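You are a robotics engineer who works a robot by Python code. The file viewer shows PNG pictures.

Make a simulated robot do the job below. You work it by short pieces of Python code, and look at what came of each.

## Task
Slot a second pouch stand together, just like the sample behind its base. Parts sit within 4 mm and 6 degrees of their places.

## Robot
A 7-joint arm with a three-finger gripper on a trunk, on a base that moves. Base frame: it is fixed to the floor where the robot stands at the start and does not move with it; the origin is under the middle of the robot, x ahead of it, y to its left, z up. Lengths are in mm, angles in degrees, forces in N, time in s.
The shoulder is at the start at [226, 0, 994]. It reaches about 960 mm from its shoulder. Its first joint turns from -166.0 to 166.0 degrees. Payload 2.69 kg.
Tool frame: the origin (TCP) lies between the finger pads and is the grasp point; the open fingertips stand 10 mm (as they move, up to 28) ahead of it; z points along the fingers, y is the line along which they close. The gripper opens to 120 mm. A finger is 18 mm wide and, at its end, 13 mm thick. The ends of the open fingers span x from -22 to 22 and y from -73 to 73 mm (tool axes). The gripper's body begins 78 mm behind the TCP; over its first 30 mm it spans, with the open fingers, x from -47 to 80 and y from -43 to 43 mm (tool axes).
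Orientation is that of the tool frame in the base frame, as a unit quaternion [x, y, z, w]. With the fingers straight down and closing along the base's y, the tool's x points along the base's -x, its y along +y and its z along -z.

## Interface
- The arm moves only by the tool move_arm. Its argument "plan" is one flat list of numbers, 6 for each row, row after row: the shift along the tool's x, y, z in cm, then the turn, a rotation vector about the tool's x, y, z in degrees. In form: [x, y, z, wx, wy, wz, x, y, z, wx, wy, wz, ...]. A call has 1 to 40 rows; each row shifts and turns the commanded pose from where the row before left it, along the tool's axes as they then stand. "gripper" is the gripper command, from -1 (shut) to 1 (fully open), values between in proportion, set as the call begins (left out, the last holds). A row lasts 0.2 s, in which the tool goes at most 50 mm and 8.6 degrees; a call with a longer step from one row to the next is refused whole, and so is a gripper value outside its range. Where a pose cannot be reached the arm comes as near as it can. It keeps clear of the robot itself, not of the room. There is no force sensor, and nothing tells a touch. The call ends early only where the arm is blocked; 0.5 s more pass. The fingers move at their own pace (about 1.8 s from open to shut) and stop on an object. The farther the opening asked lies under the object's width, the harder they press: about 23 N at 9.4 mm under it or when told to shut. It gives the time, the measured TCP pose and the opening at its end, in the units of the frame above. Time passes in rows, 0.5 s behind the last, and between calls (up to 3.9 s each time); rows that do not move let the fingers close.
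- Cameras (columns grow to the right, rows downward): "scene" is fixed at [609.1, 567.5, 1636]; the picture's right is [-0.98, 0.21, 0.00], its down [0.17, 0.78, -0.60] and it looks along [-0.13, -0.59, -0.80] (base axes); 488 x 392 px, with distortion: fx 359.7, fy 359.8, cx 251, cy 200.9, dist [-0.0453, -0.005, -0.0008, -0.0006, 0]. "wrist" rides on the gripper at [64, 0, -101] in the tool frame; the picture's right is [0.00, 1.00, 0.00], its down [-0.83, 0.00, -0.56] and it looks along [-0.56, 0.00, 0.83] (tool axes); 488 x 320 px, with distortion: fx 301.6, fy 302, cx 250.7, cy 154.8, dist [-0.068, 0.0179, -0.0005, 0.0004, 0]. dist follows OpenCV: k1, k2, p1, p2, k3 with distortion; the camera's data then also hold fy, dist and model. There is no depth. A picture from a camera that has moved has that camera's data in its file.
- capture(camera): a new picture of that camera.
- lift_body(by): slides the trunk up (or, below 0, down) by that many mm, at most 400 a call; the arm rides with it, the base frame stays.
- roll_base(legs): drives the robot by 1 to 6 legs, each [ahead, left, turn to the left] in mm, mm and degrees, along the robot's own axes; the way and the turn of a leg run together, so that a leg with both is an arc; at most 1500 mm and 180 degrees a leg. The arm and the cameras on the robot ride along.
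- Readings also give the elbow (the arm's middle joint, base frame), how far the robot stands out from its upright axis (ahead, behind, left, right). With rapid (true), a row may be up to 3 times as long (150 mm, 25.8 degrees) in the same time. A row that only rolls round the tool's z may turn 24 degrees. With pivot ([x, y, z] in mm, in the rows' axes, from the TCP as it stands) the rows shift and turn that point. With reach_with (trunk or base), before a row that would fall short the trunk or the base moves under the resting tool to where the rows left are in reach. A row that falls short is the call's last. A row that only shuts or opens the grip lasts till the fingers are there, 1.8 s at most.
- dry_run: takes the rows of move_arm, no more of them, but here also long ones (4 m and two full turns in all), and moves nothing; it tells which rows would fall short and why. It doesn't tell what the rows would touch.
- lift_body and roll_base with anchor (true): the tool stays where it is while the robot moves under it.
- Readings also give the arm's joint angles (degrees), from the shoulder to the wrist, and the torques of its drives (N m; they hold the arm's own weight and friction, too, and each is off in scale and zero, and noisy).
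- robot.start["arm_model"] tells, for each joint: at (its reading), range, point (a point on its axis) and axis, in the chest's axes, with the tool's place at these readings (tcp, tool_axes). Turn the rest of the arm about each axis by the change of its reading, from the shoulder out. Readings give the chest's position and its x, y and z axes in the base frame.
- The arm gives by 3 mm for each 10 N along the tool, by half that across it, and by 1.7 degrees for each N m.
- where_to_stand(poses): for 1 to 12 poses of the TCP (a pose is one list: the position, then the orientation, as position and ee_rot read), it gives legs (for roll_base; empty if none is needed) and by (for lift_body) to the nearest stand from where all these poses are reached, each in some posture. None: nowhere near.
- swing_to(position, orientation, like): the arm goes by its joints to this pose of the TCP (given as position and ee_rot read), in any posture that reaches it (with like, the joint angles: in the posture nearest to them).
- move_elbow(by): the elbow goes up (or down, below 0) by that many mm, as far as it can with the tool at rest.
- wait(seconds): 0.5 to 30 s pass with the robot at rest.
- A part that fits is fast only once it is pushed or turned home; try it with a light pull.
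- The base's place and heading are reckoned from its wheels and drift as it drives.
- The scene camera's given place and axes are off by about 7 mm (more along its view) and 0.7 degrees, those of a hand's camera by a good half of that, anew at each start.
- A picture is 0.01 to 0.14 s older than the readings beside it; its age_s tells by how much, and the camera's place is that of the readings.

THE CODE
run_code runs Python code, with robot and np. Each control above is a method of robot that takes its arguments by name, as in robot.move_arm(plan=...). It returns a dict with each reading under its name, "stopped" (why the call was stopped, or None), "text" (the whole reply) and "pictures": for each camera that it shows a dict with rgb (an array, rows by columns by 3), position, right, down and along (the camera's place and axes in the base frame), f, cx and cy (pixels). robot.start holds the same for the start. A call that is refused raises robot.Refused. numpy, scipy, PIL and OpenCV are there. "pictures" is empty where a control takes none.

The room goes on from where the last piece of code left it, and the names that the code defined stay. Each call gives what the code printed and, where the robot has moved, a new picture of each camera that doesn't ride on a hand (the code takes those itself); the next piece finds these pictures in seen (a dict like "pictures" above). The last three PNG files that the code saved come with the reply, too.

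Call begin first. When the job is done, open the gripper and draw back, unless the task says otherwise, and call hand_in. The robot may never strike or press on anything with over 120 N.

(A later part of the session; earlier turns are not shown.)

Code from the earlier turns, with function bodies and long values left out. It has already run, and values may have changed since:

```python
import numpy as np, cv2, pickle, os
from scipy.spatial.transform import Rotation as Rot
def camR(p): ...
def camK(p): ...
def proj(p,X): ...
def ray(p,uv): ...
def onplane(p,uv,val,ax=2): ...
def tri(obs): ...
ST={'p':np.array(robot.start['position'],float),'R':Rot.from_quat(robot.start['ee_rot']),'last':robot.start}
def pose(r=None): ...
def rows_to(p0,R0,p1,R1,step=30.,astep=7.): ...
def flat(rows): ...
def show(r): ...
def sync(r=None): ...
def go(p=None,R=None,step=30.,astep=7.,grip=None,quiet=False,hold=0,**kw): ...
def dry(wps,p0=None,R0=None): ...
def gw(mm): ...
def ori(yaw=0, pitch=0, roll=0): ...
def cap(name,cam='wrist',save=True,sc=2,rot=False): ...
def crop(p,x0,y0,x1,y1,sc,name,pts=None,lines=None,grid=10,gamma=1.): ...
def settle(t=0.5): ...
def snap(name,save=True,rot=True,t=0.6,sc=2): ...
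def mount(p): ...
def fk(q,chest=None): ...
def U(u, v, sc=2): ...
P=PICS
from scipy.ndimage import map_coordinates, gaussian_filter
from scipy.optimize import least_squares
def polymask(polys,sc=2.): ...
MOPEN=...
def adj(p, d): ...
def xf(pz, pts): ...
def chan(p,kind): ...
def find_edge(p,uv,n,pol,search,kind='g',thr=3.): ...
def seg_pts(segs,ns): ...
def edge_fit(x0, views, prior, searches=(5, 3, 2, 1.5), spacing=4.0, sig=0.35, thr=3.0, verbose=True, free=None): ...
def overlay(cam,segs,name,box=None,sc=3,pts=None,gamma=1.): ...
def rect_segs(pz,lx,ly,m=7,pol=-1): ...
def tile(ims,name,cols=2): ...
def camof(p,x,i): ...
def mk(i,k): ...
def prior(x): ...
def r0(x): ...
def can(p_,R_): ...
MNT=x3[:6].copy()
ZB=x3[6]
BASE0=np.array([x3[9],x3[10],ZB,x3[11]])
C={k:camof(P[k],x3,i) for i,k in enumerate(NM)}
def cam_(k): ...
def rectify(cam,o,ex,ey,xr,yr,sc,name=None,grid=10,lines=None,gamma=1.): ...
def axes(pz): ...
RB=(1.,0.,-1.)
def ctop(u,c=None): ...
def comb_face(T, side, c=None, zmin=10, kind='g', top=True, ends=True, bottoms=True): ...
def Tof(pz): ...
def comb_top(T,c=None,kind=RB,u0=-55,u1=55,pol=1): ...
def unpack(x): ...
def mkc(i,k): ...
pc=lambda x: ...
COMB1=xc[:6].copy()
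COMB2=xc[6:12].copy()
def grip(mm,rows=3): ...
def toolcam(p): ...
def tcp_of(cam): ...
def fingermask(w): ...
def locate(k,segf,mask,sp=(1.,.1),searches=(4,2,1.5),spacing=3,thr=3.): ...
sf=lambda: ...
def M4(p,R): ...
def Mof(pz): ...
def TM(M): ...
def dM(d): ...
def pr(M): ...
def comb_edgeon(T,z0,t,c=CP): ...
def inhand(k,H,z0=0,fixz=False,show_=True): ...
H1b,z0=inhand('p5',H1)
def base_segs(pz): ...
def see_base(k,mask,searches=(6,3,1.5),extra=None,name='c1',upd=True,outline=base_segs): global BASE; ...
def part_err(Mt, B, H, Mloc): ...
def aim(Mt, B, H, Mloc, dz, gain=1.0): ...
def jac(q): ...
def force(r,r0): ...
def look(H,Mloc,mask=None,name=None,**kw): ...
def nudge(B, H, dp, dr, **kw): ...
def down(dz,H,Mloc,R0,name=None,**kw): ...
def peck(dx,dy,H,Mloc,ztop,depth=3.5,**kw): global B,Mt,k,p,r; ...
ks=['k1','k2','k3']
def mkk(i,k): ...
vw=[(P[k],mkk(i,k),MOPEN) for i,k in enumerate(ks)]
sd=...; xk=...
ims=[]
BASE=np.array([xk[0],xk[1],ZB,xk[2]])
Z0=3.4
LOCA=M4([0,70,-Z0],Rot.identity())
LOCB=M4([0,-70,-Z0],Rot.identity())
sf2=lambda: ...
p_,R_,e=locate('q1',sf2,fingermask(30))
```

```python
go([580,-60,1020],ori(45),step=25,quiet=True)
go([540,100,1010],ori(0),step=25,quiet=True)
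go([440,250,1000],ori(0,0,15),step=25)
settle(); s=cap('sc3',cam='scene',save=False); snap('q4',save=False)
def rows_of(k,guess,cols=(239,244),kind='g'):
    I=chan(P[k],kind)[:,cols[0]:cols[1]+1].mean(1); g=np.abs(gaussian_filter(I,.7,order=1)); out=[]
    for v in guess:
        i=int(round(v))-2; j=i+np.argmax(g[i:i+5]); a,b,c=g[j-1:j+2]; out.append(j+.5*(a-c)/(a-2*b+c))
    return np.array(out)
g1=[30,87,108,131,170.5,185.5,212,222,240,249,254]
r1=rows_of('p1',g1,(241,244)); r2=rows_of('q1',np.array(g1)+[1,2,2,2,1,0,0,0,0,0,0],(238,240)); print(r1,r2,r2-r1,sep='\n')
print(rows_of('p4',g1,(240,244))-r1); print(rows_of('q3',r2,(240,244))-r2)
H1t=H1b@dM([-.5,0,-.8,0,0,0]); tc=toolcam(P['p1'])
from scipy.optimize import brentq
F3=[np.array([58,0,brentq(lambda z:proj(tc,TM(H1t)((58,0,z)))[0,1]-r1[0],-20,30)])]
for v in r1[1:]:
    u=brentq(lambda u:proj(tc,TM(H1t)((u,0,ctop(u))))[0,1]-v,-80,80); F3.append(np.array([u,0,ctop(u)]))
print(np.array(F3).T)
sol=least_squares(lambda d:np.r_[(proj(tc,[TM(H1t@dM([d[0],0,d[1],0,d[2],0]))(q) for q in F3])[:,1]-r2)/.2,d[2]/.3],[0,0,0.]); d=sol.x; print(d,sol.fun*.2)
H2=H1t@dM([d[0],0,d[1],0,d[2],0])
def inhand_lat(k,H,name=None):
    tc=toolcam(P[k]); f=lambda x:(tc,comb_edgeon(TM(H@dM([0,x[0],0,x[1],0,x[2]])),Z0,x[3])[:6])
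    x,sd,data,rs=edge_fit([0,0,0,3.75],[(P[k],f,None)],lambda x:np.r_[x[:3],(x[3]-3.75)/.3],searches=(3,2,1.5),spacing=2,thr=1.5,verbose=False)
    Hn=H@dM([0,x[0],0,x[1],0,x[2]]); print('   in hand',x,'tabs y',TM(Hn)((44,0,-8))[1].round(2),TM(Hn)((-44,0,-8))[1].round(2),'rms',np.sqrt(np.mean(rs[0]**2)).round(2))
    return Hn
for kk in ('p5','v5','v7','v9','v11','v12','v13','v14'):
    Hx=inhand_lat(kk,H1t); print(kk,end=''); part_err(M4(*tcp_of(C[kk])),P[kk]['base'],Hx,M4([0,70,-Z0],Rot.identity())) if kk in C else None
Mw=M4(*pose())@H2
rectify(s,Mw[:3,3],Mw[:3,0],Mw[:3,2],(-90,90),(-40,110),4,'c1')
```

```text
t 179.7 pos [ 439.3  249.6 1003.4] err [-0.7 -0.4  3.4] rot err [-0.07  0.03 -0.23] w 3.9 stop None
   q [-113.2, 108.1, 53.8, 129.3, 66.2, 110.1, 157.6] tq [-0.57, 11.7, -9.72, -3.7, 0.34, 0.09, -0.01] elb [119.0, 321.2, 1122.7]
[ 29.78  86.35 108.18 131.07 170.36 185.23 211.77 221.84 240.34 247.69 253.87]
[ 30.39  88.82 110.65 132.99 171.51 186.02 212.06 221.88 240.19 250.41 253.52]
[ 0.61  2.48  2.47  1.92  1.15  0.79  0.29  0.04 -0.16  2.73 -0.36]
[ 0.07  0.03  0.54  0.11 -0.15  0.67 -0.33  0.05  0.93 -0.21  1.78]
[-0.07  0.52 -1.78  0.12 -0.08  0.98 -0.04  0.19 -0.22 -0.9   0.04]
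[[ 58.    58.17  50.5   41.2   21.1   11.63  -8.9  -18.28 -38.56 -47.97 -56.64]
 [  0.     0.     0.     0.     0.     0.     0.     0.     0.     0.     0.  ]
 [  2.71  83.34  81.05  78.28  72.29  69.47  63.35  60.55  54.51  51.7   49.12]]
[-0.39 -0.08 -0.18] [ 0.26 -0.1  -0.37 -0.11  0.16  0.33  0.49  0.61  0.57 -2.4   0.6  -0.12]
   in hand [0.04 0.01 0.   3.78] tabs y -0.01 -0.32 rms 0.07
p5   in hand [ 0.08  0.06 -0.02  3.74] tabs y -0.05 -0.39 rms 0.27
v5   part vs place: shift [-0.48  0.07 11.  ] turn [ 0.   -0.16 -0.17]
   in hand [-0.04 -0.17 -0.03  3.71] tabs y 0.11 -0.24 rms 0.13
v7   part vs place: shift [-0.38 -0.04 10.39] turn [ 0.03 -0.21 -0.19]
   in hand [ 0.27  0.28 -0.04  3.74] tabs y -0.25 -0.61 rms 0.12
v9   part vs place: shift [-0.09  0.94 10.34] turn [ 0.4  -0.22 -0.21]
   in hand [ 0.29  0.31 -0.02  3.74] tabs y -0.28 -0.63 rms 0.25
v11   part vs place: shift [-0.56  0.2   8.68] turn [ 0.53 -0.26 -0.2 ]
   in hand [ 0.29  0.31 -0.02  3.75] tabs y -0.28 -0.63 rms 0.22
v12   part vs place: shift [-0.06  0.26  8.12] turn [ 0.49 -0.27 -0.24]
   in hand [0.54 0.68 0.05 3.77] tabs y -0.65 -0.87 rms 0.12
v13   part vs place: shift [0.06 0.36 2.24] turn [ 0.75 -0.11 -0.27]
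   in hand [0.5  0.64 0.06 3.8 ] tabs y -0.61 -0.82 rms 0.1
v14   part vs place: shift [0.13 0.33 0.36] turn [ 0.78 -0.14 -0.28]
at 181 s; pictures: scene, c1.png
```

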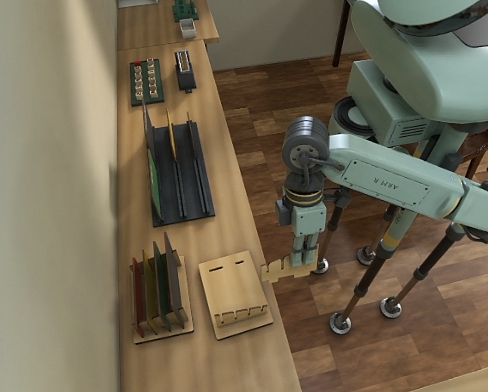

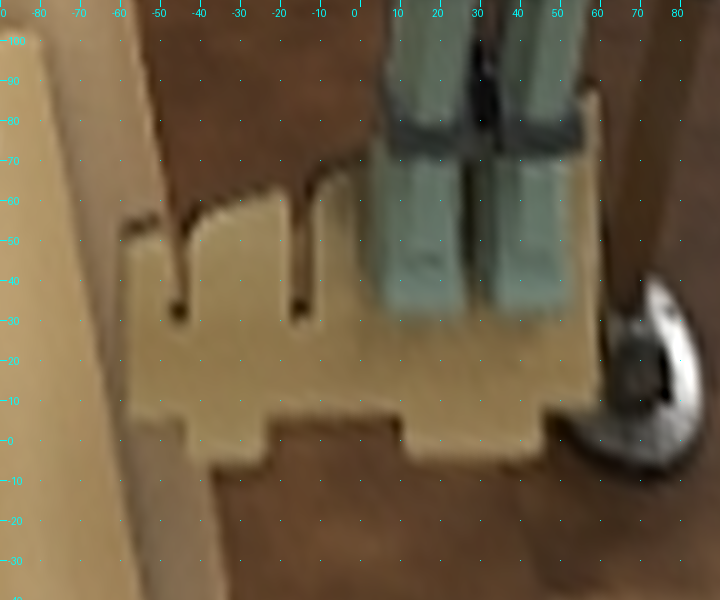

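```python
keep=[0,1,2,3,4,5,6,7,8,10]
sol=least_squares(lambda d:np.r_[(proj(tc,[TM(H1t@dM([d[0],0,d[1],0,d[2],0]))(F3[i]) for i in keep])[:,1]-r2[keep])/.2,d[2]/.3],[0,0,0.]); d=sol.x; print(d,sol.fun*.2)
H2=inhand_lat('q4',H1t@dM([d[0],0,d[1],0,d[2],0]))
go([560,200,1020],ori(0),step=25,quiet=True)
go([575,170,1020],ori(90),quiet=True); go([585,155,1020],ori(184.5))
pd,Rd=pr(Mof(BASE)@M4([0,0,45],Rot.identity())@LOCB@np.linalg.inv(H2)); print(pd)
go(pd,Rd,step=15)
def outB(pz):
    s=base_segs(pz); a,b=s[1][0],s[1][1]; s[1]=(a,a+(b-a)*.8,-1); a,b=s[3][0],s[3][1]; s[3]=(a+(b-a)*.35,b,-1)
    return [s[0],s[1],s[3]]
Mt,B,p,r,k=look(H2,LOCB,name='c1',outline=outB)
H2=inhand_lat(k,H2); p,r=part_err(Mt,B,H2,LOCB)
```

```text
[-0.31 -0.43 -0.35] [ 0.02  0.19 -0.21 -0.08 -0.04  0.04  0.06  0.12 -0.02 -0.06 -0.23]
   in hand [ 0.48  0.66 -0.03  3.95] tabs y -0.53 -0.88 rms 0.22
t 188.5 pos [ 587.1  153.9 1020.3] err [ 2.1 -1.1  0.3] rot err [ 0.11  0.23 -0.14] w 3.9 stop None
   q [-84.6, 112.5, 63.4, 109.4, 58.8, 105.5, -38.8] tq [0.02, 13.71, -11.1, -3.46, -0.04, 0.04, 0.08] elb [288.6, 322.0, 1146.2]
[604.94 154.77 919.68]
t 190.4 pos [606.7 153.  920.7] err [ 1.76 -1.77  1.02] rot err [ 0.32  0.08 -0.37] w 3.9 stop None
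   q [-83.4, 105.9, 74.0, 115.9, 68.4, 96.7, -40.6] tq [-0.68, 13.53, -12.36, -2.26, 0.08, -0.09, 0.01] elb [299.0, 337.5, 1098.3]
fit n/rms [(61, 0.08)]
v28 base [575.64 223.81 811.52   4.57] shift [ 0.06  1.44 -0.04] cam [ 0.   -0.24  0.36  0.01  0.01  0.  ] edges [12 40  9]
   part vs place: shift [ 1.35 -0.68 44.95] turn [ 0.44 -0.08 -0.29]
   in hand [ 0.09  0.03 -0.05  3.69] tabs y -0.58 -1.01 rms 0.13
   part vs place: shift [ 1.35 -0.59 44.95] turn [ 0.47 -0.08 -0.34]
at 191 s; pictures: scene, c1.png
```

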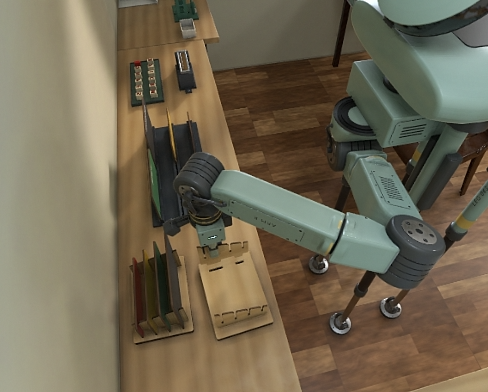

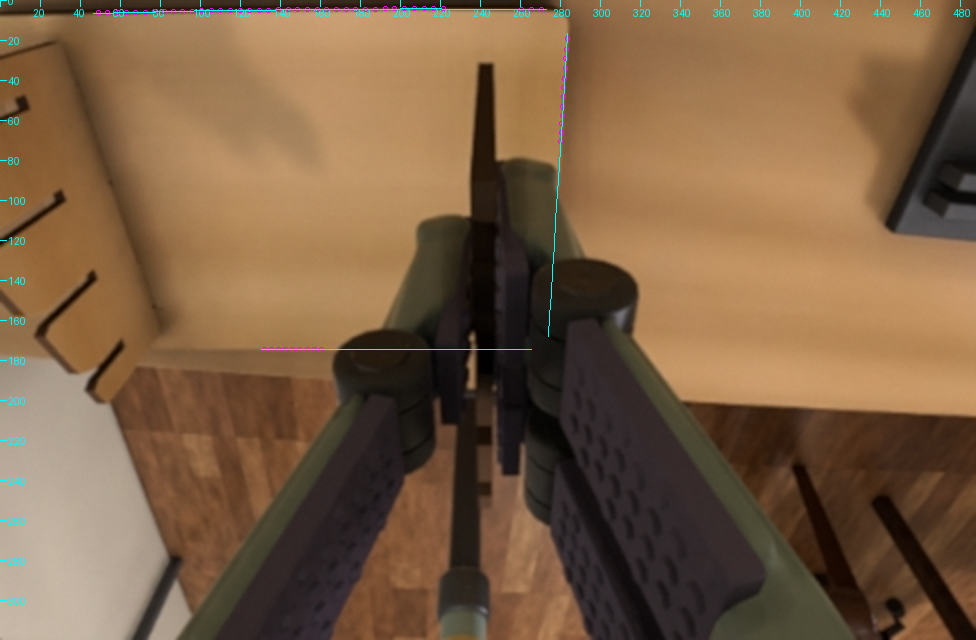

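```python
nudge(B,H2,[-p[0],-p[1],18-p[2]],-r*.6,step=8,quiet=True)
Mt,B,p,r,k=look(H2,LOCB,outline=outB)
for it in range(3):
    nudge(B,H2,np.array([-p[0],-p[1],13-p[2]])*.8,-r*.3,quiet=True,step=2)
    Mt,B,p,r,k=look(H2,LOCB,outline=outB)
    if np.abs(p[:2]).max()<.3: break
H2=inhand_lat(k,H2); p,r=part_err(Mt,B,H2,LOCB)
R0=ST['last']
Mt,B,p,r,k=down(p[2]-8.5,H2,LOCB,R0,name='c1',outline=outB)
```

```text
fit n/rms [(64, 0.06)]
v29 base [575.91 222.41 811.52   4.66] shift [ 0.28 -1.4   0.08] cam [-0.01  0.    0.    0.   -0.    0.  ] edges [11 42 11]
   part vs place: shift [-0.14 -0.7  18.99] turn [ 0.06 -0.01  0.16]
fit n/rms [(63, 0.08)]
v30 base [573.99 222.43 811.52   4.6 ] shift [-1.93  0.02 -0.05] cam [-0.01 -0.41  0.6   0.02  0.01  0.01] edges [11 41 11]
   part vs place: shift [ 0.15  0.11 15.21] turn [-0.04  0.02  0.18]
   in hand [-0.01 -0.02  0.01  3.69] tabs y -0.59 -0.99 rms 0.55
   part vs place: shift [ 0.15  0.11 15.21] turn [-0.06  0.02  0.19]
fit n/rms [(65, 0.1)]
v31 base [574.72 222.01 811.52   4.62] shift [ 0.74 -0.42  0.02] cam [-0.01 -0.46  0.69  0.03  0.01  0.01] edges [11 42 12]
   part vs place: shift [ 0.25 -0.14  7.62] turn [-0.06  0.02  0.2 ]
   cmd z 881.2 read [604.6, 154.5, 883.4] F [0.18 0.07 0.17] w 3.9
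at 196 s; pictures: scene, c1.png
```

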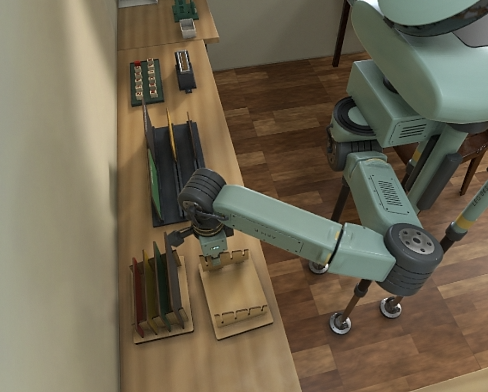

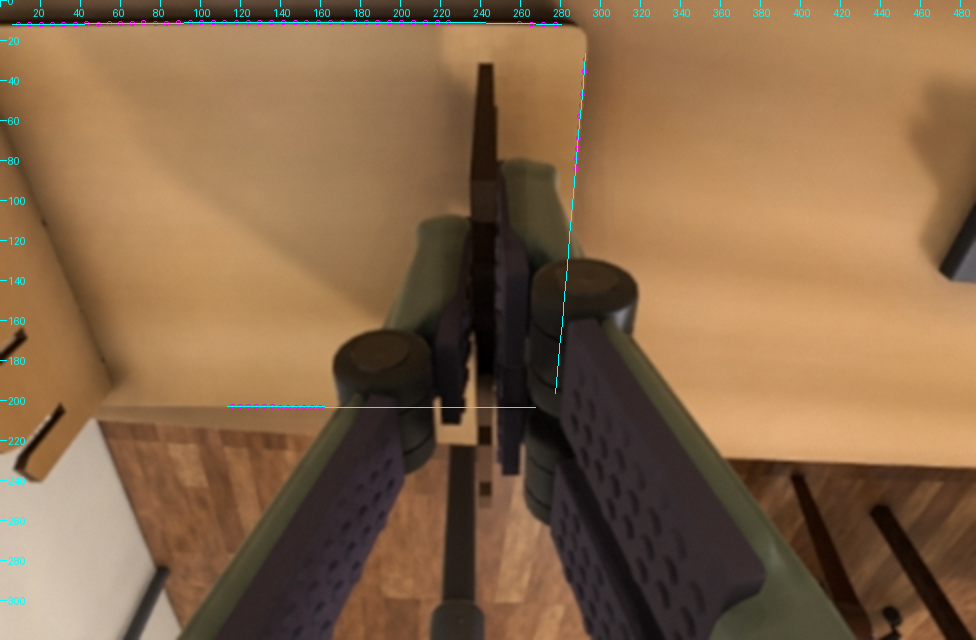

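```python
for i in range(7):
    Mt,B,p,r,k=down(2.5,H2,LOCB,R0,outline=outB)
    if force(ST['last'],R0)[2]>13: break
go(ST['p']+[0,0,5],step=2,quiet=True)
Mt,B,p,r,k=look(H2,LOCB,name='c1',outline=outB); print(force(ST['last'],R0), BASE0, B)
```

```text
fit n/rms [(66, 0.08)]
v32 base [574.89 221.73 811.52   4.48] shift [ 0.17 -0.28 -0.14] cam [ 0.01  0.31 -0.45 -0.02 -0.01 -0.  ] edges [12 42 12]
   part vs place: shift [ 0.23 -0.11  6.04] turn [-0.06 -0.01  0.2 ]
   cmd z 878.7 read [605.8, 154.8, 880.7] F [ 0.06 -0.03  0.25] w 3.9
fit n/rms [(66, 0.11)]
v33 base [576.35 221.88 811.52   4.53] shift [1.46 0.15 0.05] cam [-0.01 -0.64  0.96  0.04  0.01  0.01] edges [12 42 12]
   part vs place: shift [ 0.3  -0.07  3.99] turn [0.03 0.02 0.18]
   cmd z 876.2 read [604.9, 153.9, 877.9] F [0.14 0.05 0.18] w 3.9
fit n/rms [(64, 0.07)]
v34 base [574.9  222.31 811.52   4.59] shift [-1.45  0.43  0.06] cam [ 0.   -0.03  0.03  0.    0.    0.  ] edges [11 41 12]
   part vs place: shift [ 0.25 -0.13  1.7 ] turn [-0.04  0.14  0.19]
   cmd z 873.7 read [605.3, 155.6, 877.1] F [0.13 0.04 0.35] w 3.9
fit n/rms [(65, 0.09)]
v35 base [576.37 222.66 811.52   4.63] shift [1.47 0.35 0.04] cam [-0.01 -0.36  0.54  0.02  0.01  0.  ] edges [12 41 12]
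   part vs place: shift [ 0.43 -0.18  0.41] turn [-0.02 -0.1   0.21]
   cmd z 871.2 read [604.4, 153.6, 874.4] F [-0.    0.33  3.8 ] w 3.9
fit n/rms [(65, 0.09)]
v36 base [576.37 222.63 811.52   4.64] shift [-0.01 -0.03  0.  ] cam [-0.01 -0.31  0.46  0.02  0.01  0.  ] edges [12 41 12]
   part vs place: shift [ 0.44 -0.13  0.51] turn [-0.05 -0.1   0.2 ]
   cmd z 868.7 read [604.4, 153.6, 874.4] F [-0.07  0.04  9.61] w 3.9
fit n/rms [(65, 0.07)]
v37 base [576.36 222.67 811.52   4.63] shift [-0.01  0.04 -0.  ] cam [-0.01 -0.37  0.55  0.02  0.01  0.01] edges [12 41 12]
   part vs place: shift [ 0.46 -0.12  0.34] turn [-0.03 -0.14  0.21]
   cmd z 866.2 read [604.4, 153.6, 874.3] F [-0.36  0.04 17.94] w 3.9
fit n/rms [(65, 0.09)]
v38 base [576.38 222.68 811.52   4.63] shift [ 0.01  0.01 -0.  ] cam [-0.01 -0.36  0.54  0.02  0.01  0.  ] edges [12 41 12]
   part vs place: shift [ 0.48 -0.1   0.44] turn [-0.06 -0.15  0.2 ]
[0.18 0.09 4.03] [591.32 277.63 811.52   3.25] [576.38 222.68 811.52   4.63]
at 204 s; pictures: scene, c1.png
```

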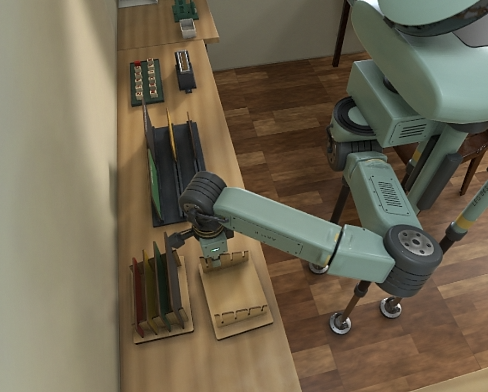

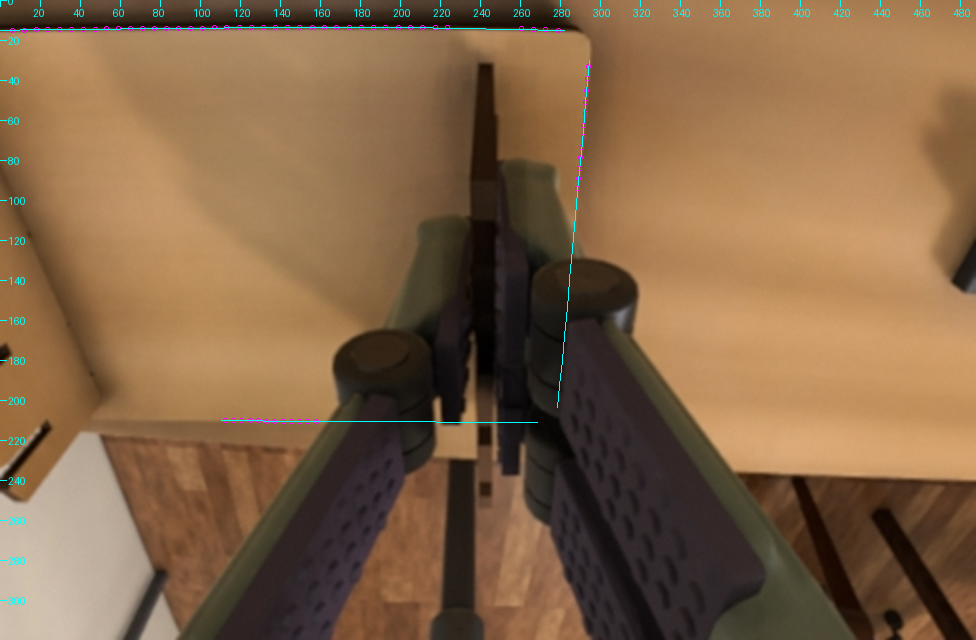

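```python
go(ST['p']+[0,0,1.0],step=2,quiet=True)
go(ST['p']+[0,4,0],step=1,quiet=True); print(force(ST['last'],R0))
BASE=BASE+[0,3,0,0]
Mt,B,p,r,k=look(H2,LOCB,outline=outB)
if abs(p[1])<1.0 and np.abs(force(ST['last'],R0)).max()<8:
    go(ST['p']+[2,25,0],step=1.5); print(force(ST['last'],R0))
    BASE=BASE+[2,25,0,0]
    Mt,B,p,r,k=look(H2,LOCB,name='c1',outline=outB)
```

```text
[ 0.18 -0.73  0.58]
fit n/rms [(64, 0.1)]
v39 base [575.71 224.06 811.52   4.96] shift [-0.66 -1.62  0.33] cam [ 0.01  0.54 -0.81 -0.03 -0.01 -0.01] edges [13 40 11]
   part vs place: shift [0.61 0.88 0.35] turn [-0.13 -0.02 -0.08]
t 209.9 pos [605.  182.9 875. ] err [-0.64 -2.34  2.79] rot err [0.05 0.04 0.05] w 3.9 stop None
   q [-86.1, 101.6, 78.7, 116.2, 73.7, 94.4, -37.0] tq [-0.89, 13.74, -10.84, -2.2, 0.44, 0.19, 0.05] elb [282.5, 347.0, 1070.0]
[-0.16 -1.94  4.39]
fit n/rms [(64, 0.09)]
v40 base [575.98 249.06 811.52   4.93] shift [-1.73 -0.   -0.03] cam [-0.01 -0.49  0.72  0.03  0.01  0.01] edges [13 40 11]
   part vs place: shift [0.26 1.37 0.18] turn [-0.17 -0.04 -0.09]
at 210 s; pictures: scene, c1.png
```

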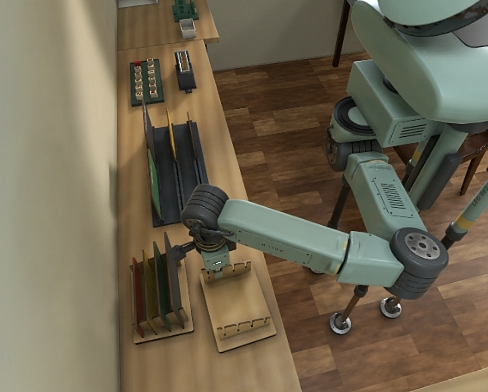

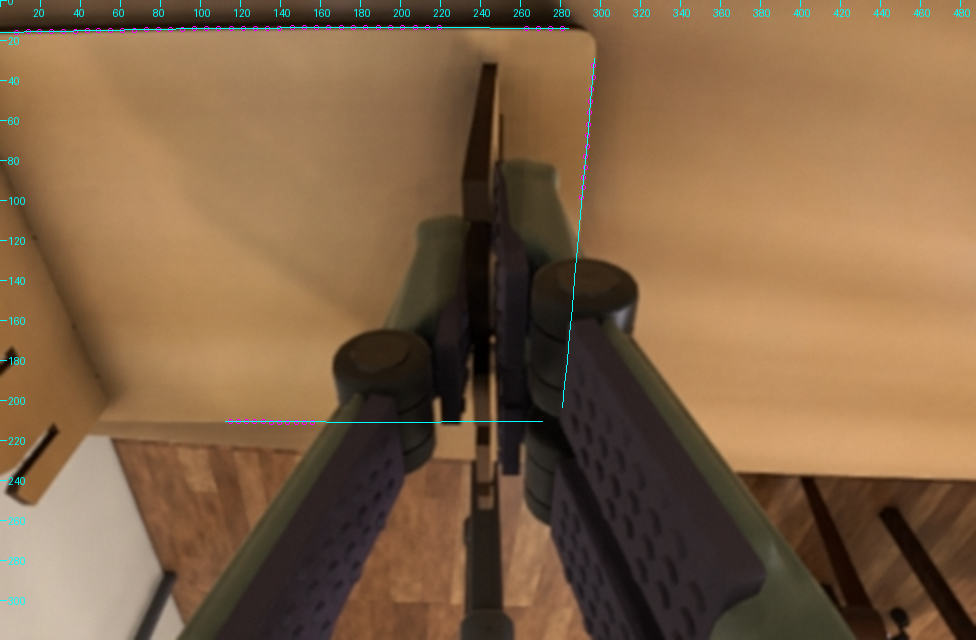

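```python
go(ST['p']+[0,-2.3,0],step=1,quiet=True)
Mt,B,p,r,k=look(H2,LOCB,outline=outB); Hx=inhand_lat(k,H2); p,r=part_err(Mt,B,Hx,LOCB)
Mt,B,p,r,k=down(3,H2,LOCB,R0,outline=outB)
go(ST['p']+[0,0,3],step=2,quiet=True)
Mt,B,p,r,k=look(H2,LOCB,outline=outB); Hx=inhand_lat(k,H2); p,r=part_err(Mt,B,Hx,LOCB)
grip(24,4)
go(ST['p']+[0,0,95],step=15)
go([576,130,975],ori(94.8)); grip(120,6)
go([576,130,930],ori(94.8)); snap('k4')
go([576,190,960],ori(94.8)); snap('k5')
```

```text
fit n/rms [(64, 0.09)]
v41 base [576.64 249.64 811.52   4.82] shift [ 0.66  0.57 -0.11] cam [ 0.01  0.33 -0.49 -0.02 -0.01 -0.01] edges [13 40 11]
   part vs place: shift [ 0.2   0.88 -0.1 ] turn [ 0.09 -0.07 -0.05]
   in hand [-0.84 -1.09  0.11  3.67] tabs y 0.33 0.09 rms 0.39
   part vs place: shift [ 0.2   0.04 -0.1 ] turn [-1.01 -0.07  0.06]
fit n/rms [(64, 0.07)]
v42 base [576.22 250.51 811.52   4.83] shift [-0.42  0.87  0.02] cam [ 0.01  0.12 -0.18 -0.01 -0.   -0.  ] edges [12 41 11]
   part vs place: shift [ 0.19  0.42 -0.05] turn [ 0.1  -0.11 -0.06]
   cmd z 869.2 read [604.9, 182.6, 875.7] F [0.99 0.24 9.63] w 3.9
fit n/rms [(65, 0.08)]
v43 base [574.55 249.76 811.52   4.83] shift [-1.67 -0.75  0.  ] cam [-0.    0.04 -0.07 -0.   -0.   -0.  ] edges [12 41 12]
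   part vs place: shift [-0.01 -0.21  0.07] turn [ 0.14 -0.07 -0.05]
   in hand [-0.13 -0.13  0.04  3.75] tabs y -0.47 -0.82 rms 0.14
   part vs place: shift [-0.01 -0.33  0.07] turn [ 0.01 -0.07 -0.02]
t 215.4 pos [605.7 182.4 875.4] err [ 0.06 -0.54  3.19] rot err [0.4  0.05 0.04] w 24.1 stop None
   q [-85.9, 101.8, 78.7, 116.5, 73.8, 94.4, -37.5] tq [-0.32, 14.35, -12.61, -1.84, 0.0, -0.02, 0.03] elb [285.6, 346.6, 1073.6]
t 217.3 pos [605.  181.9 969.2] err [-0.64 -1.04  1.99] rot err [0.4  0.05 0.04] w 24.1 stop None
   q [-85.1, 108.5, 69.7, 109.6, 64.7, 101.5, -35.5] tq [-0.28, 14.56, -12.22, -2.5, -0.04, 0.02, -0.01] elb [289.0, 332.3, 1116.5]
t 220.3 pos [576.6 129.5 976.1] err [ 0.6 -0.5  1.1] rot err [ 0.16  0.01 -0.18] w 24.1 stop None
   q [-83.6, 106.9, 64.2, 117.9, 62.4, 103.5, 43.9] tq [-0.09, 12.78, -11.44, -3.23, -0.07, 0.05, -0.01] elb [294.0, 333.7, 1111.6]
t 222.8 pos [576.5 129.5 976.1] err [ 0.5 -0.5  1.1] rot err [ 0.16  0.01 -0.18] w 119.7 stop None
   q [-83.6, 106.9, 64.2, 117.9, 62.4, 103.5, 43.9] tq [-0.28, 12.99, -11.14, -2.94, -0.01, 0.02, 0.03] elb [294.0, 333.7, 1111.6]
t 223.7 pos [575.3 129.3 931.9] err [-0.7 -0.7  1.9] rot err [ 0.16  0.01 -0.18] w 119.7 stop None
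   q [-84.2, 103.6, 68.8, 121.8, 67.1, 100.2, 43.2] tq [-0.02, 13.65, -11.37, -2.46, -0.03, -0.02, -0.01] elb [293.0, 341.9, 1087.3]
t 225.2 pos [574.8 189.8 961.4] err [-1.2 -0.2  1.4] rot err [-0.16 -0.01 -0.34] w 119.7 stop None
   q [-90.0, 107.0, 68.1, 114.7, 64.9, 101.7, 54.9] tq [-0.27, 14.16, -11.95, -2.52, 0.05, 0.09, -0.01] elb [256.9, 341.0, 1110.5]
at 226 s; pictures: scene, k4.png, k5.png
```

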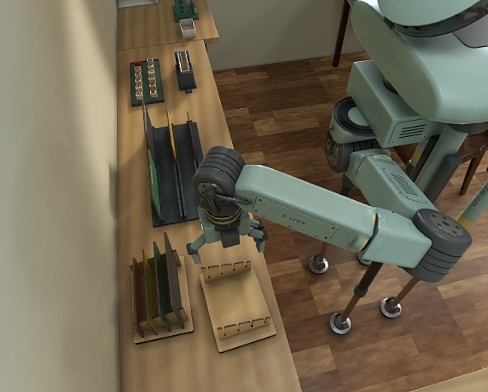

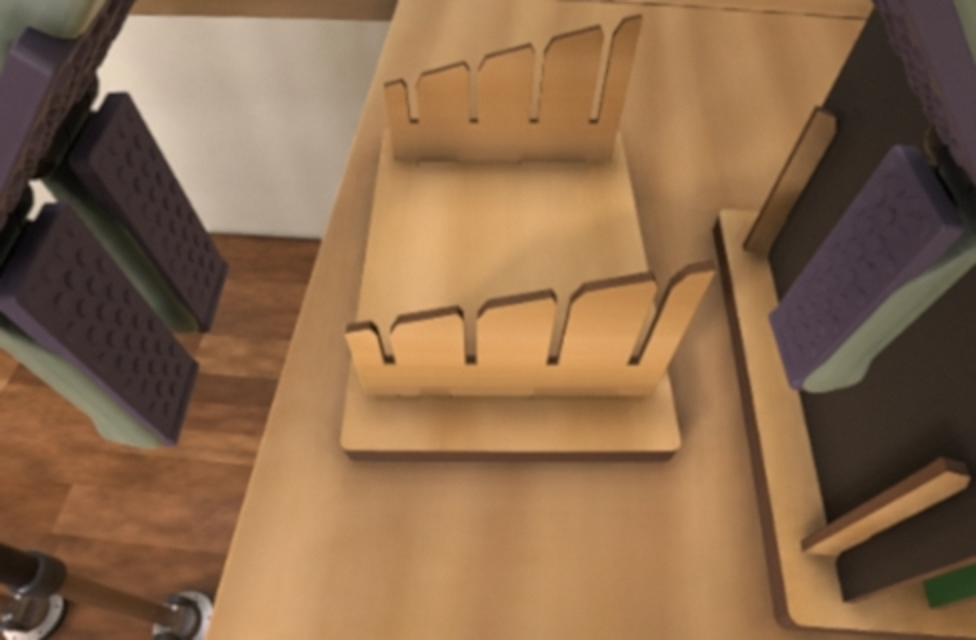

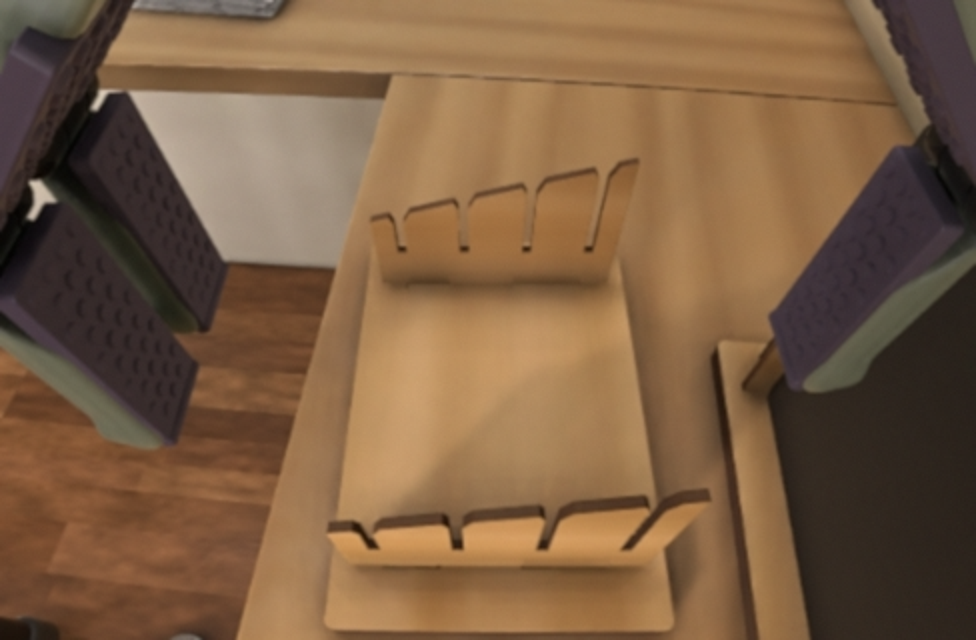

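```python
go([540,230,1000],ori(4.8),quiet=True); go([530,246,960],ori(4.8)); snap('k6',save=False)
go([530,100,1000],ori(0),quiet=True)
go([515,-306,1000],ori(0),step=40,quiet=True); snap('d1',save=False)
go([520,-306,910],ori(0,-15)); snap('d2')
go([520,-306,1000],ori(0),quiet=True)
go([590,-306,1000],ori(0)); snap('d3')
ks=['k4','k5','k6']
def mkk(i,k):
    def f(x):
        pz=np.array([x[0],x[1],ZB,x[2]]); cam=adj(P[k],MNT+x[15+6*i:21+6*i]); TA=TM(Mof(pz)@LOCA@dM(x[3:9])); TB=TM(Mof(pz)@LOCB@dM(x[9:15])); s=base_segs(pz)
        if k=='k6': return cam,[s[3],s[1]]+[(a,b,0,'g') for a,b,_,_ in comb_face(TA,-1)[-5:]+comb_face(TB,1)[-5:]]+[(a,a+(b-a)*.3,-1) for a,b,_ in [s[0]]]
        out=[s[0]]
        a,b=s[1][0],s[1][1]; out.append((a+(b-a)*.35,a+(b-a)*.8,-1)); a,b=s[3][0],s[3][1]; out.append((a+(b-a)*.2,a+(b-a)*.7,-1))
        for T in (TA,TB):
            cf=comb_face(T,-1); out+=cf[-5:]+[cf[4+3*j] for j in range(4)]+[cf[2],cf[12]]+([cf[9],cf[5]] if T is TB else [])
        return cam,out
    return f
vw=[(P[k],mkk(i,k),MOPEN) for i,k in enumerate(ks)]
xk=np.r_[BASE[0],BASE[1],BASE[3],np.zeros(12),np.zeros(18)]
xk,sd,data,rs=edge_fit(xk,vw,lambda x:np.r_[(x[15:].reshape(-1,6)/[.6,.6,.6,.06,.06,.06]).ravel(),x[3:9]/[2,.2,1,1,.3,.3],x[9:15]/[2,.2,1,1,.3,.3]],searches=(4,2,1.5),spacing=2,thr=1.5)
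print(xk[:3],xk[3:9],xk[9:15],sd[:15],sep='\n')
tile([overlay(*vw[i][1](xk),None,box=(110,0,350,320),sc=3,pts=data[i][2]) for i in range(3)],'c1',3)
```

```text
t 229.7 pos [530.7 243.4 963.6] err [ 0.7 -2.6  3.6] rot err [ 0.23  0.01 -0.33] w 119.7 stop None
   q [-100.1, 105.1, 66.5, 116.2, 65.6, 103.6, 153.4] tq [-0.13, 14.03, -11.93, -2.76, -0.01, 0.05, 0.0] elb [199.5, 344.5, 1103.8]
t 236.6 pos [ 517.6 -308.   912.4] err [-2.4 -2.   2.4] rot err [ 0.01  0.05 -0.11] w 119.7 stop None
   q [-12.7, 111.0, 77.3, 121.7, 79.5, 94.6, 69.3] tq [-0.48, 12.84, -11.81, -3.04, 0.31, 0.09, 0.08] elb [560.3, 39.8, 1131.3]
t 239.2 pos [ 589.2 -307.9 1002.1] err [-0.8 -1.9  2.1] rot err [0.11 0.   0.  ] w 119.7 stop None
   q [-11.7, 110.1, 71.0, 95.5, 67.1, 105.9, 89.7] tq [-0.83, 16.45, -12.38, -2.37, 0.06, 0.02, -0.01] elb [559.0, 35.7, 1127.3]
fit n/rms [(292, 0.21), (248, 0.12), (239, 0.12)]
[576.05 249.35   4.83]
[ 0.94 -0.01 -0.44 -0.55  0.   -0.04]
[-0.32 -0.21  0.2   0.06  0.07 -0.02]
[0.38 0.38 0.06 0.18 0.18 0.25 0.23 0.17 0.16 0.16 0.14 0.19 0.14 0.15 0.09]
at 240 s; pictures: scene, d2.png, d3.png
```

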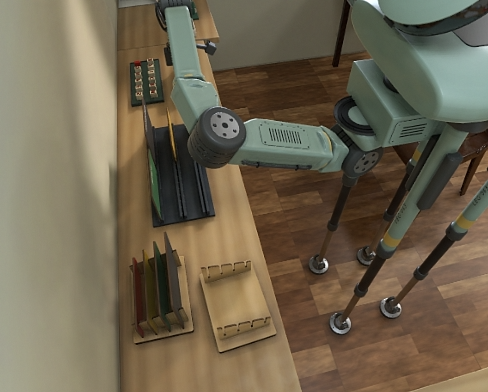

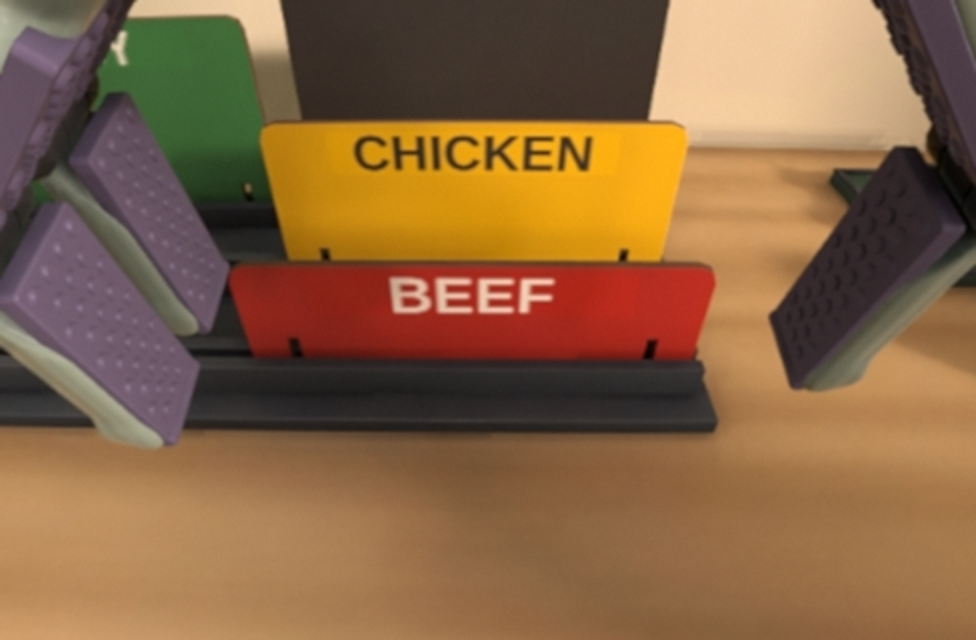

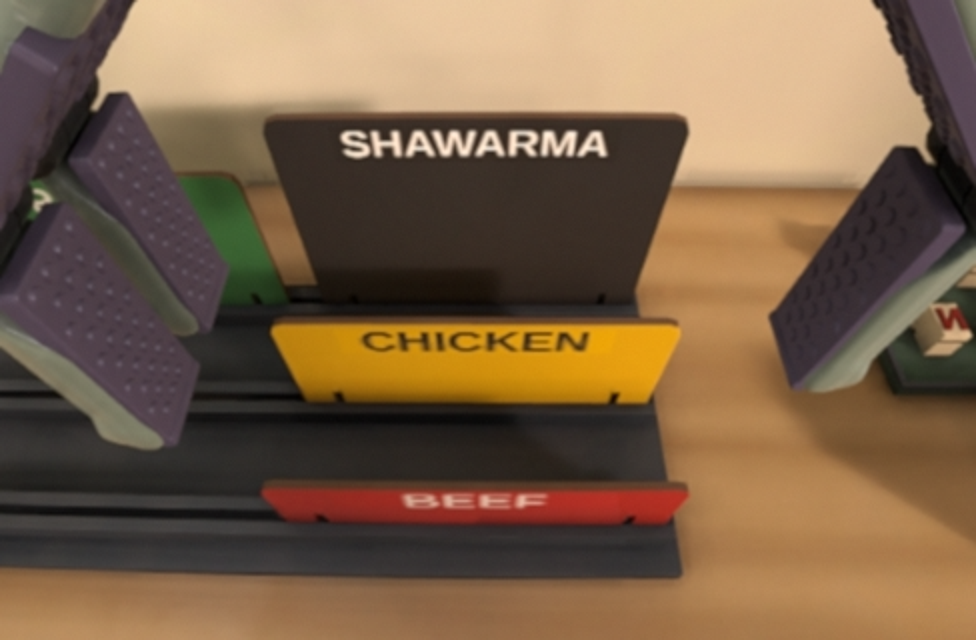

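```python
BASE=np.array([xk[0],xk[1],ZB,xk[2]]); DA=xk[3:9].copy(); DB=xk[9:15].copy()
a=rectify(cam_('d2'),(602.3,-306,810),(0,-1,0),(0,0,1),(-100,100),(0,90),5)
b=rectify(cam_('d3'),(663.8,-306,810),(0,-1,0),(0,0,1),(-100,100),(0,90),5)
tile([a,b],'c1',2)
a=rectify(cam_('d3'),(725.5,-306,810),(0,-1,0),(0,0,1),(-100,100),(0,150),5,gamma=.7)
b=rectify(cam_('r2'),(725.5,-104.6,810),(0,-1,0),(0,0,1),(-100,100),(0,150),5,gamma=.7)
tile([a,b],'c2',2)
```

```text
at 240 s; pictures: c1.png, c2.png
```

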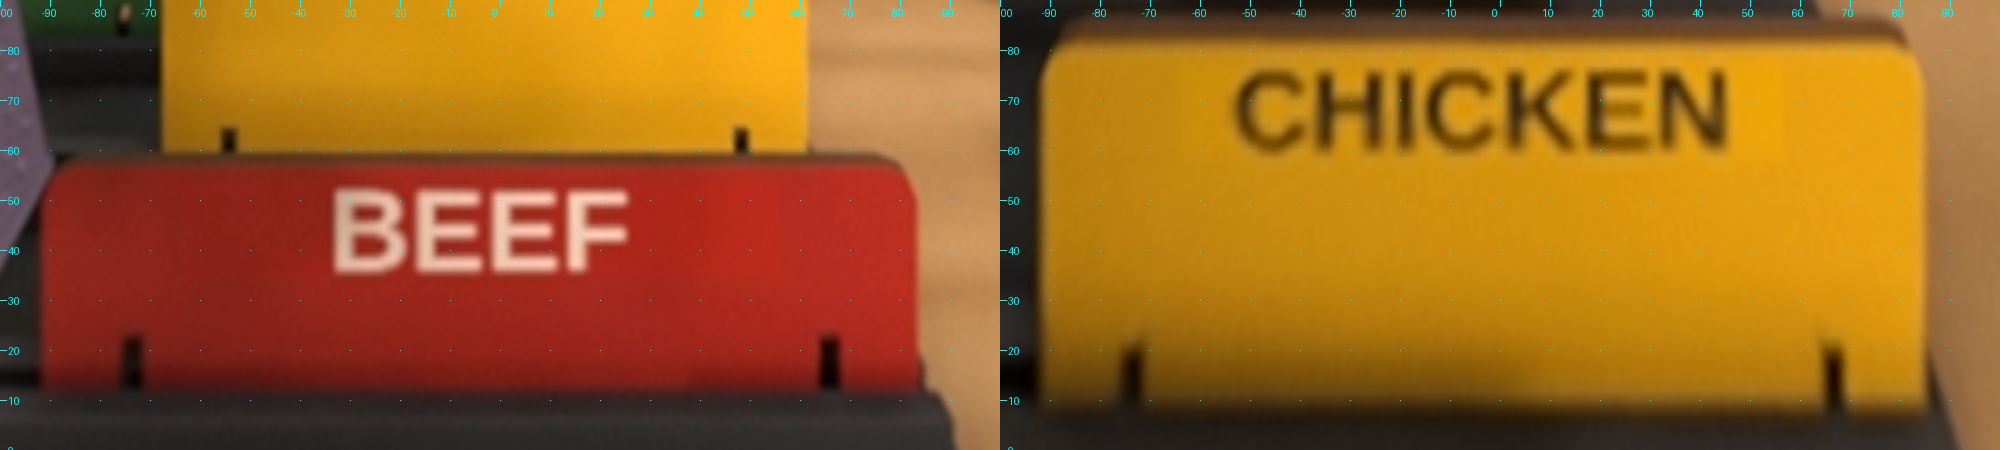

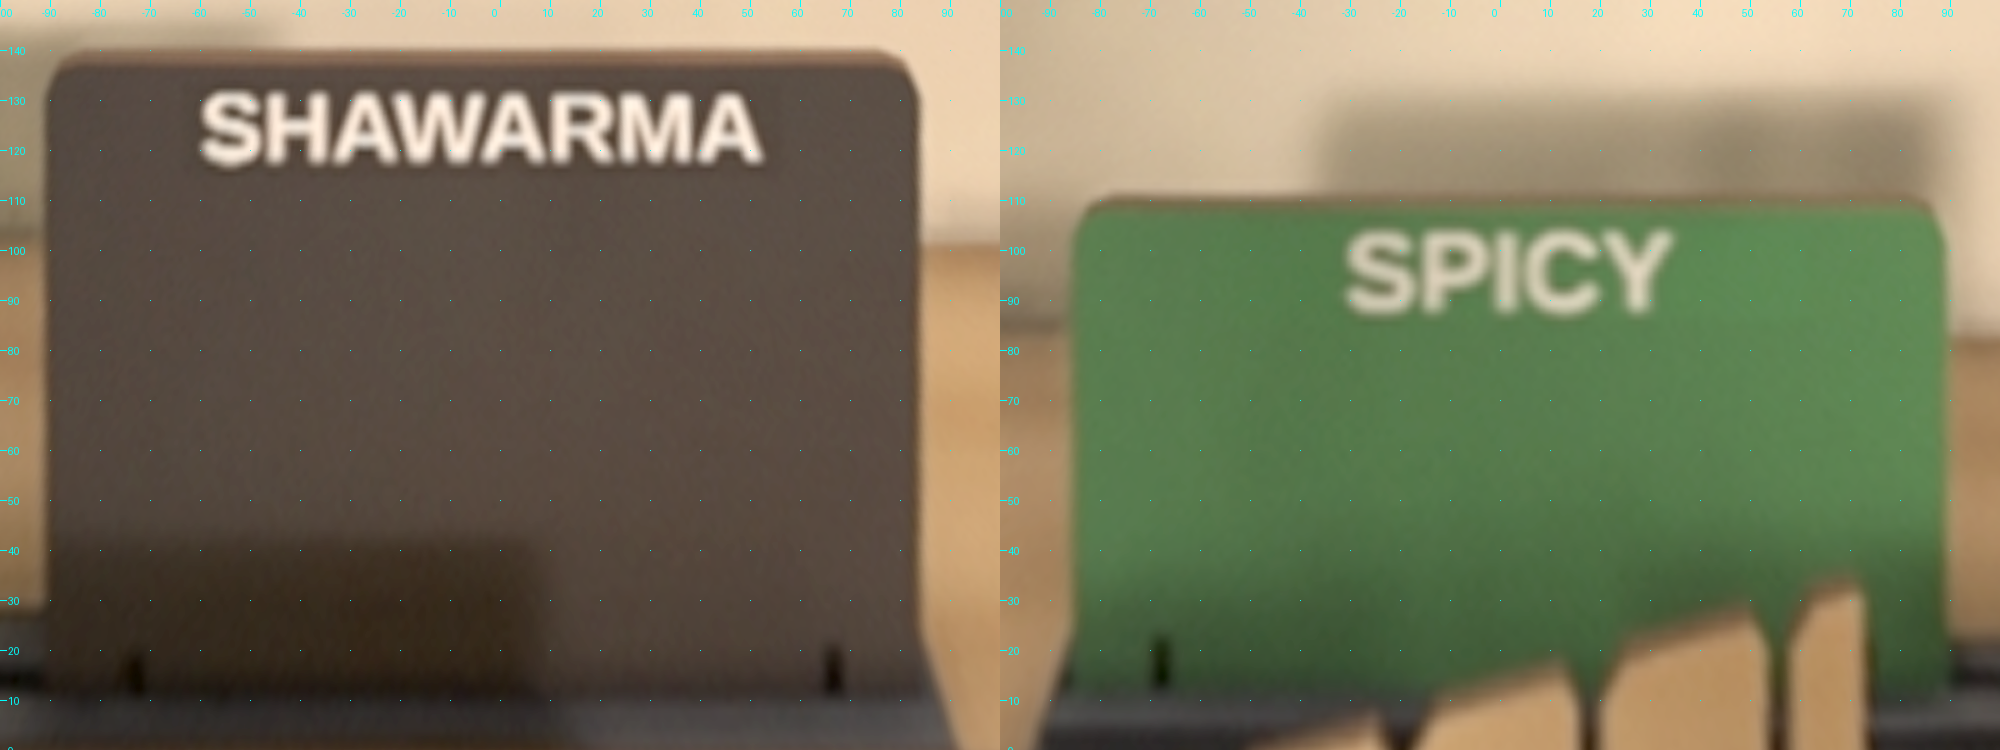

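```python
go([590,-345,1010],ori(90),grip=gw(30)); go([604.3,-345,1000],ori(90),quiet=True); snap('d4',rot=False)
# divider frame: x along the board (towards -y in the rack), y across (label at -y... robot side), z up from its bottom edge
RG=(1.,-1.,0.); GR=(-1.,1.,0.)
def div_face(T,h,W=88.,sx=70.,sw=4.3,sz=25.,kind='g',pol=1,zmin=19,slots=True,side=-1,t=4.,ends=(1,1),top=True):
    y=side*t/2; L=[]
    if ends[0]: L.append(((-W,zmin),(-W,h-10)))
    if ends[1]: L.append(((W,h-10),(W,zmin)))
    if top: L.append(((-W+10,h),(W-10,h)))
    if slots:
        for u in (-sx,sx): L+=[((u-sw/2,17.5),(u-sw/2,sz-1.5))[::-1],((u+sw/2,17.5),(u+sw/2,sz-1.5))]; L.append(((u+1,sz),(u-1,sz)))
    return [(T((a[0],y,a[1])),T((b[0],y,b[1])),-side*pol if pol else 0,kind) for a,b in L]
def div_top(T,h,u0=-78,u1=78,t=4.,kind='g',pol=0): return [(T((u0,sd*t/2,h)),T((u1,sd*t/2,h)),sd*pol,kind) for sd in (1,-1)]
keys=['r1','d1','d2','d3','r2','r3','d4']
# x: 4*(x,y,h), W, sx, sw, sz, cams
ZR=807.5
def DT(x,j): return Tof([x[3*j],x[3*j+1],ZR,-90])
def mkd(i,k):
    def f(x):
        cam=adj(P[k],MNT+x[16+6*i:22+6*i]); kw=dict(W=x[12],sx=x[13],sw=x[14],sz=x[15]); h=x[2:12:3]; s=[]
        if k in ('r1','d1','d2','d3'):
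            s+=div_face(DT(x,0),h[0],kind=RG,**kw)+div_face(DT(x,1),h[1],kind=(.5,.5,-1.),slots=k!='d2',zmin=30,**kw)
            if k!='d2': s+=div_face(DT(x,3),h[3],pol=-1,slots=False,zmin=50,ends=(0,1),top=False,**kw)+div_face(DT(x,3),h[3],pol=-1,slots=False,zmin=110,ends=(1,0),top=False,**kw)+div_top(DT(x,3),h[3])[:1]
        if k in ('r2','r3'):
            s+=div_face(DT(x,2),h[2],kind=GR,slots=False,zmin=45,**kw)+div_face(DT(x,1),h[1],kind=(.5,.5,-1.),slots=False,zmin=30,ends=(1,0),**kw)
            s+=comb_face(Tof(COMB1),-1)+comb_face(Tof(COMB2),-1,zmin=25)
        if k=='d4': s+=div_face(DT(x,1),h[1],kind=(.5,.5,-1.),slots=False,zmin=30,**kw)+div_face(DT(x,3),h[3],pol=0,slots=False,zmin=30,top=False,**kw)+div_top(DT(x,3),h[3])[:1]+div_top(DT(x,0),h[0],kind=RB)
        return cam,s
    return f
xd=np.r_[604.3,-302,59.5,665.8,-302.5,84.5,727.4,-106.8,112,727.4,-302.5,140,88,70,4,25,np.zeros(6*len(keys))]
vw=[(P[k],mkd(i,k),MOPEN if k!='d4' else fingermask(30)) for i,k in enumerate(keys)]
xd,sd,data,rs=edge_fit(xd,vw,lambda x:(x[16:].reshape(-1,6)/[.6,.6,.6,.06,.06,.06]).ravel(),searches=(4,2,1.5),spacing=3)
print(xd[:12].reshape(4,3),xd[12:16],sd[:16],sep='\n'); print(xd[16:].reshape(-1,6))
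tile([overlay(*vw[i][1](xd),None,sc=2,pts=data[i][2]) for i in (2,3,4,6)],'c1',2)
```

```text
t 242.8 pos [ 587.5 -345.3 1012.2] err [-2.5 -0.3  2.2] rot err [0.16 0.16 0.08] w 30.2 stop None
   q [-6.6, 116.4, 77.5, 89.2, 63.1, 101.7, 1.6] tq [-0.48, 16.46, -12.03, -2.74, 0.03, -0.07, 0.08] elb [547.2, 1.8, 1160.7]
fit n/rms [(260, 0.19), (260, 0.15), (163, 0.17), (258, 0.15), (383, 0.15), (331, 0.13), (177, 0.63)]
[[ 604.69 -302.14   58.91]
 [ 666.52 -302.14   85.2 ]
 [ 729.87 -106.26  109.53]
 [ 729.3  -302.13  140.01]]
[88.11 70.23  4.02 24.05]
[0.27 0.25 0.34 0.32 0.24 0.3  0.54 0.11 0.43 0.44 0.25 0.29 0.13 0.16 0.23 0.46]
[[ 0.65 -0.71  0.37  0.01  0.04 -0.02]
 [ 0.54  0.08  0.27 -0.    0.04 -0.01]
 [-0.25 -0.14 -0.38  0.04 -0.01 -0.  ]
 [ 0.2   0.98 -0.35 -0.05  0.01 -0.02]
 [ 0.21  0.21  0.14 -0.01  0.01  0.02]
 [-0.02  0.58 -0.09 -0.02  0.01  0.02]
 [-0.59 -0.   -0.33  0.02 -0.04 -0.  ]]
at 244 s; pictures: scene, d4.png, c1.png
```

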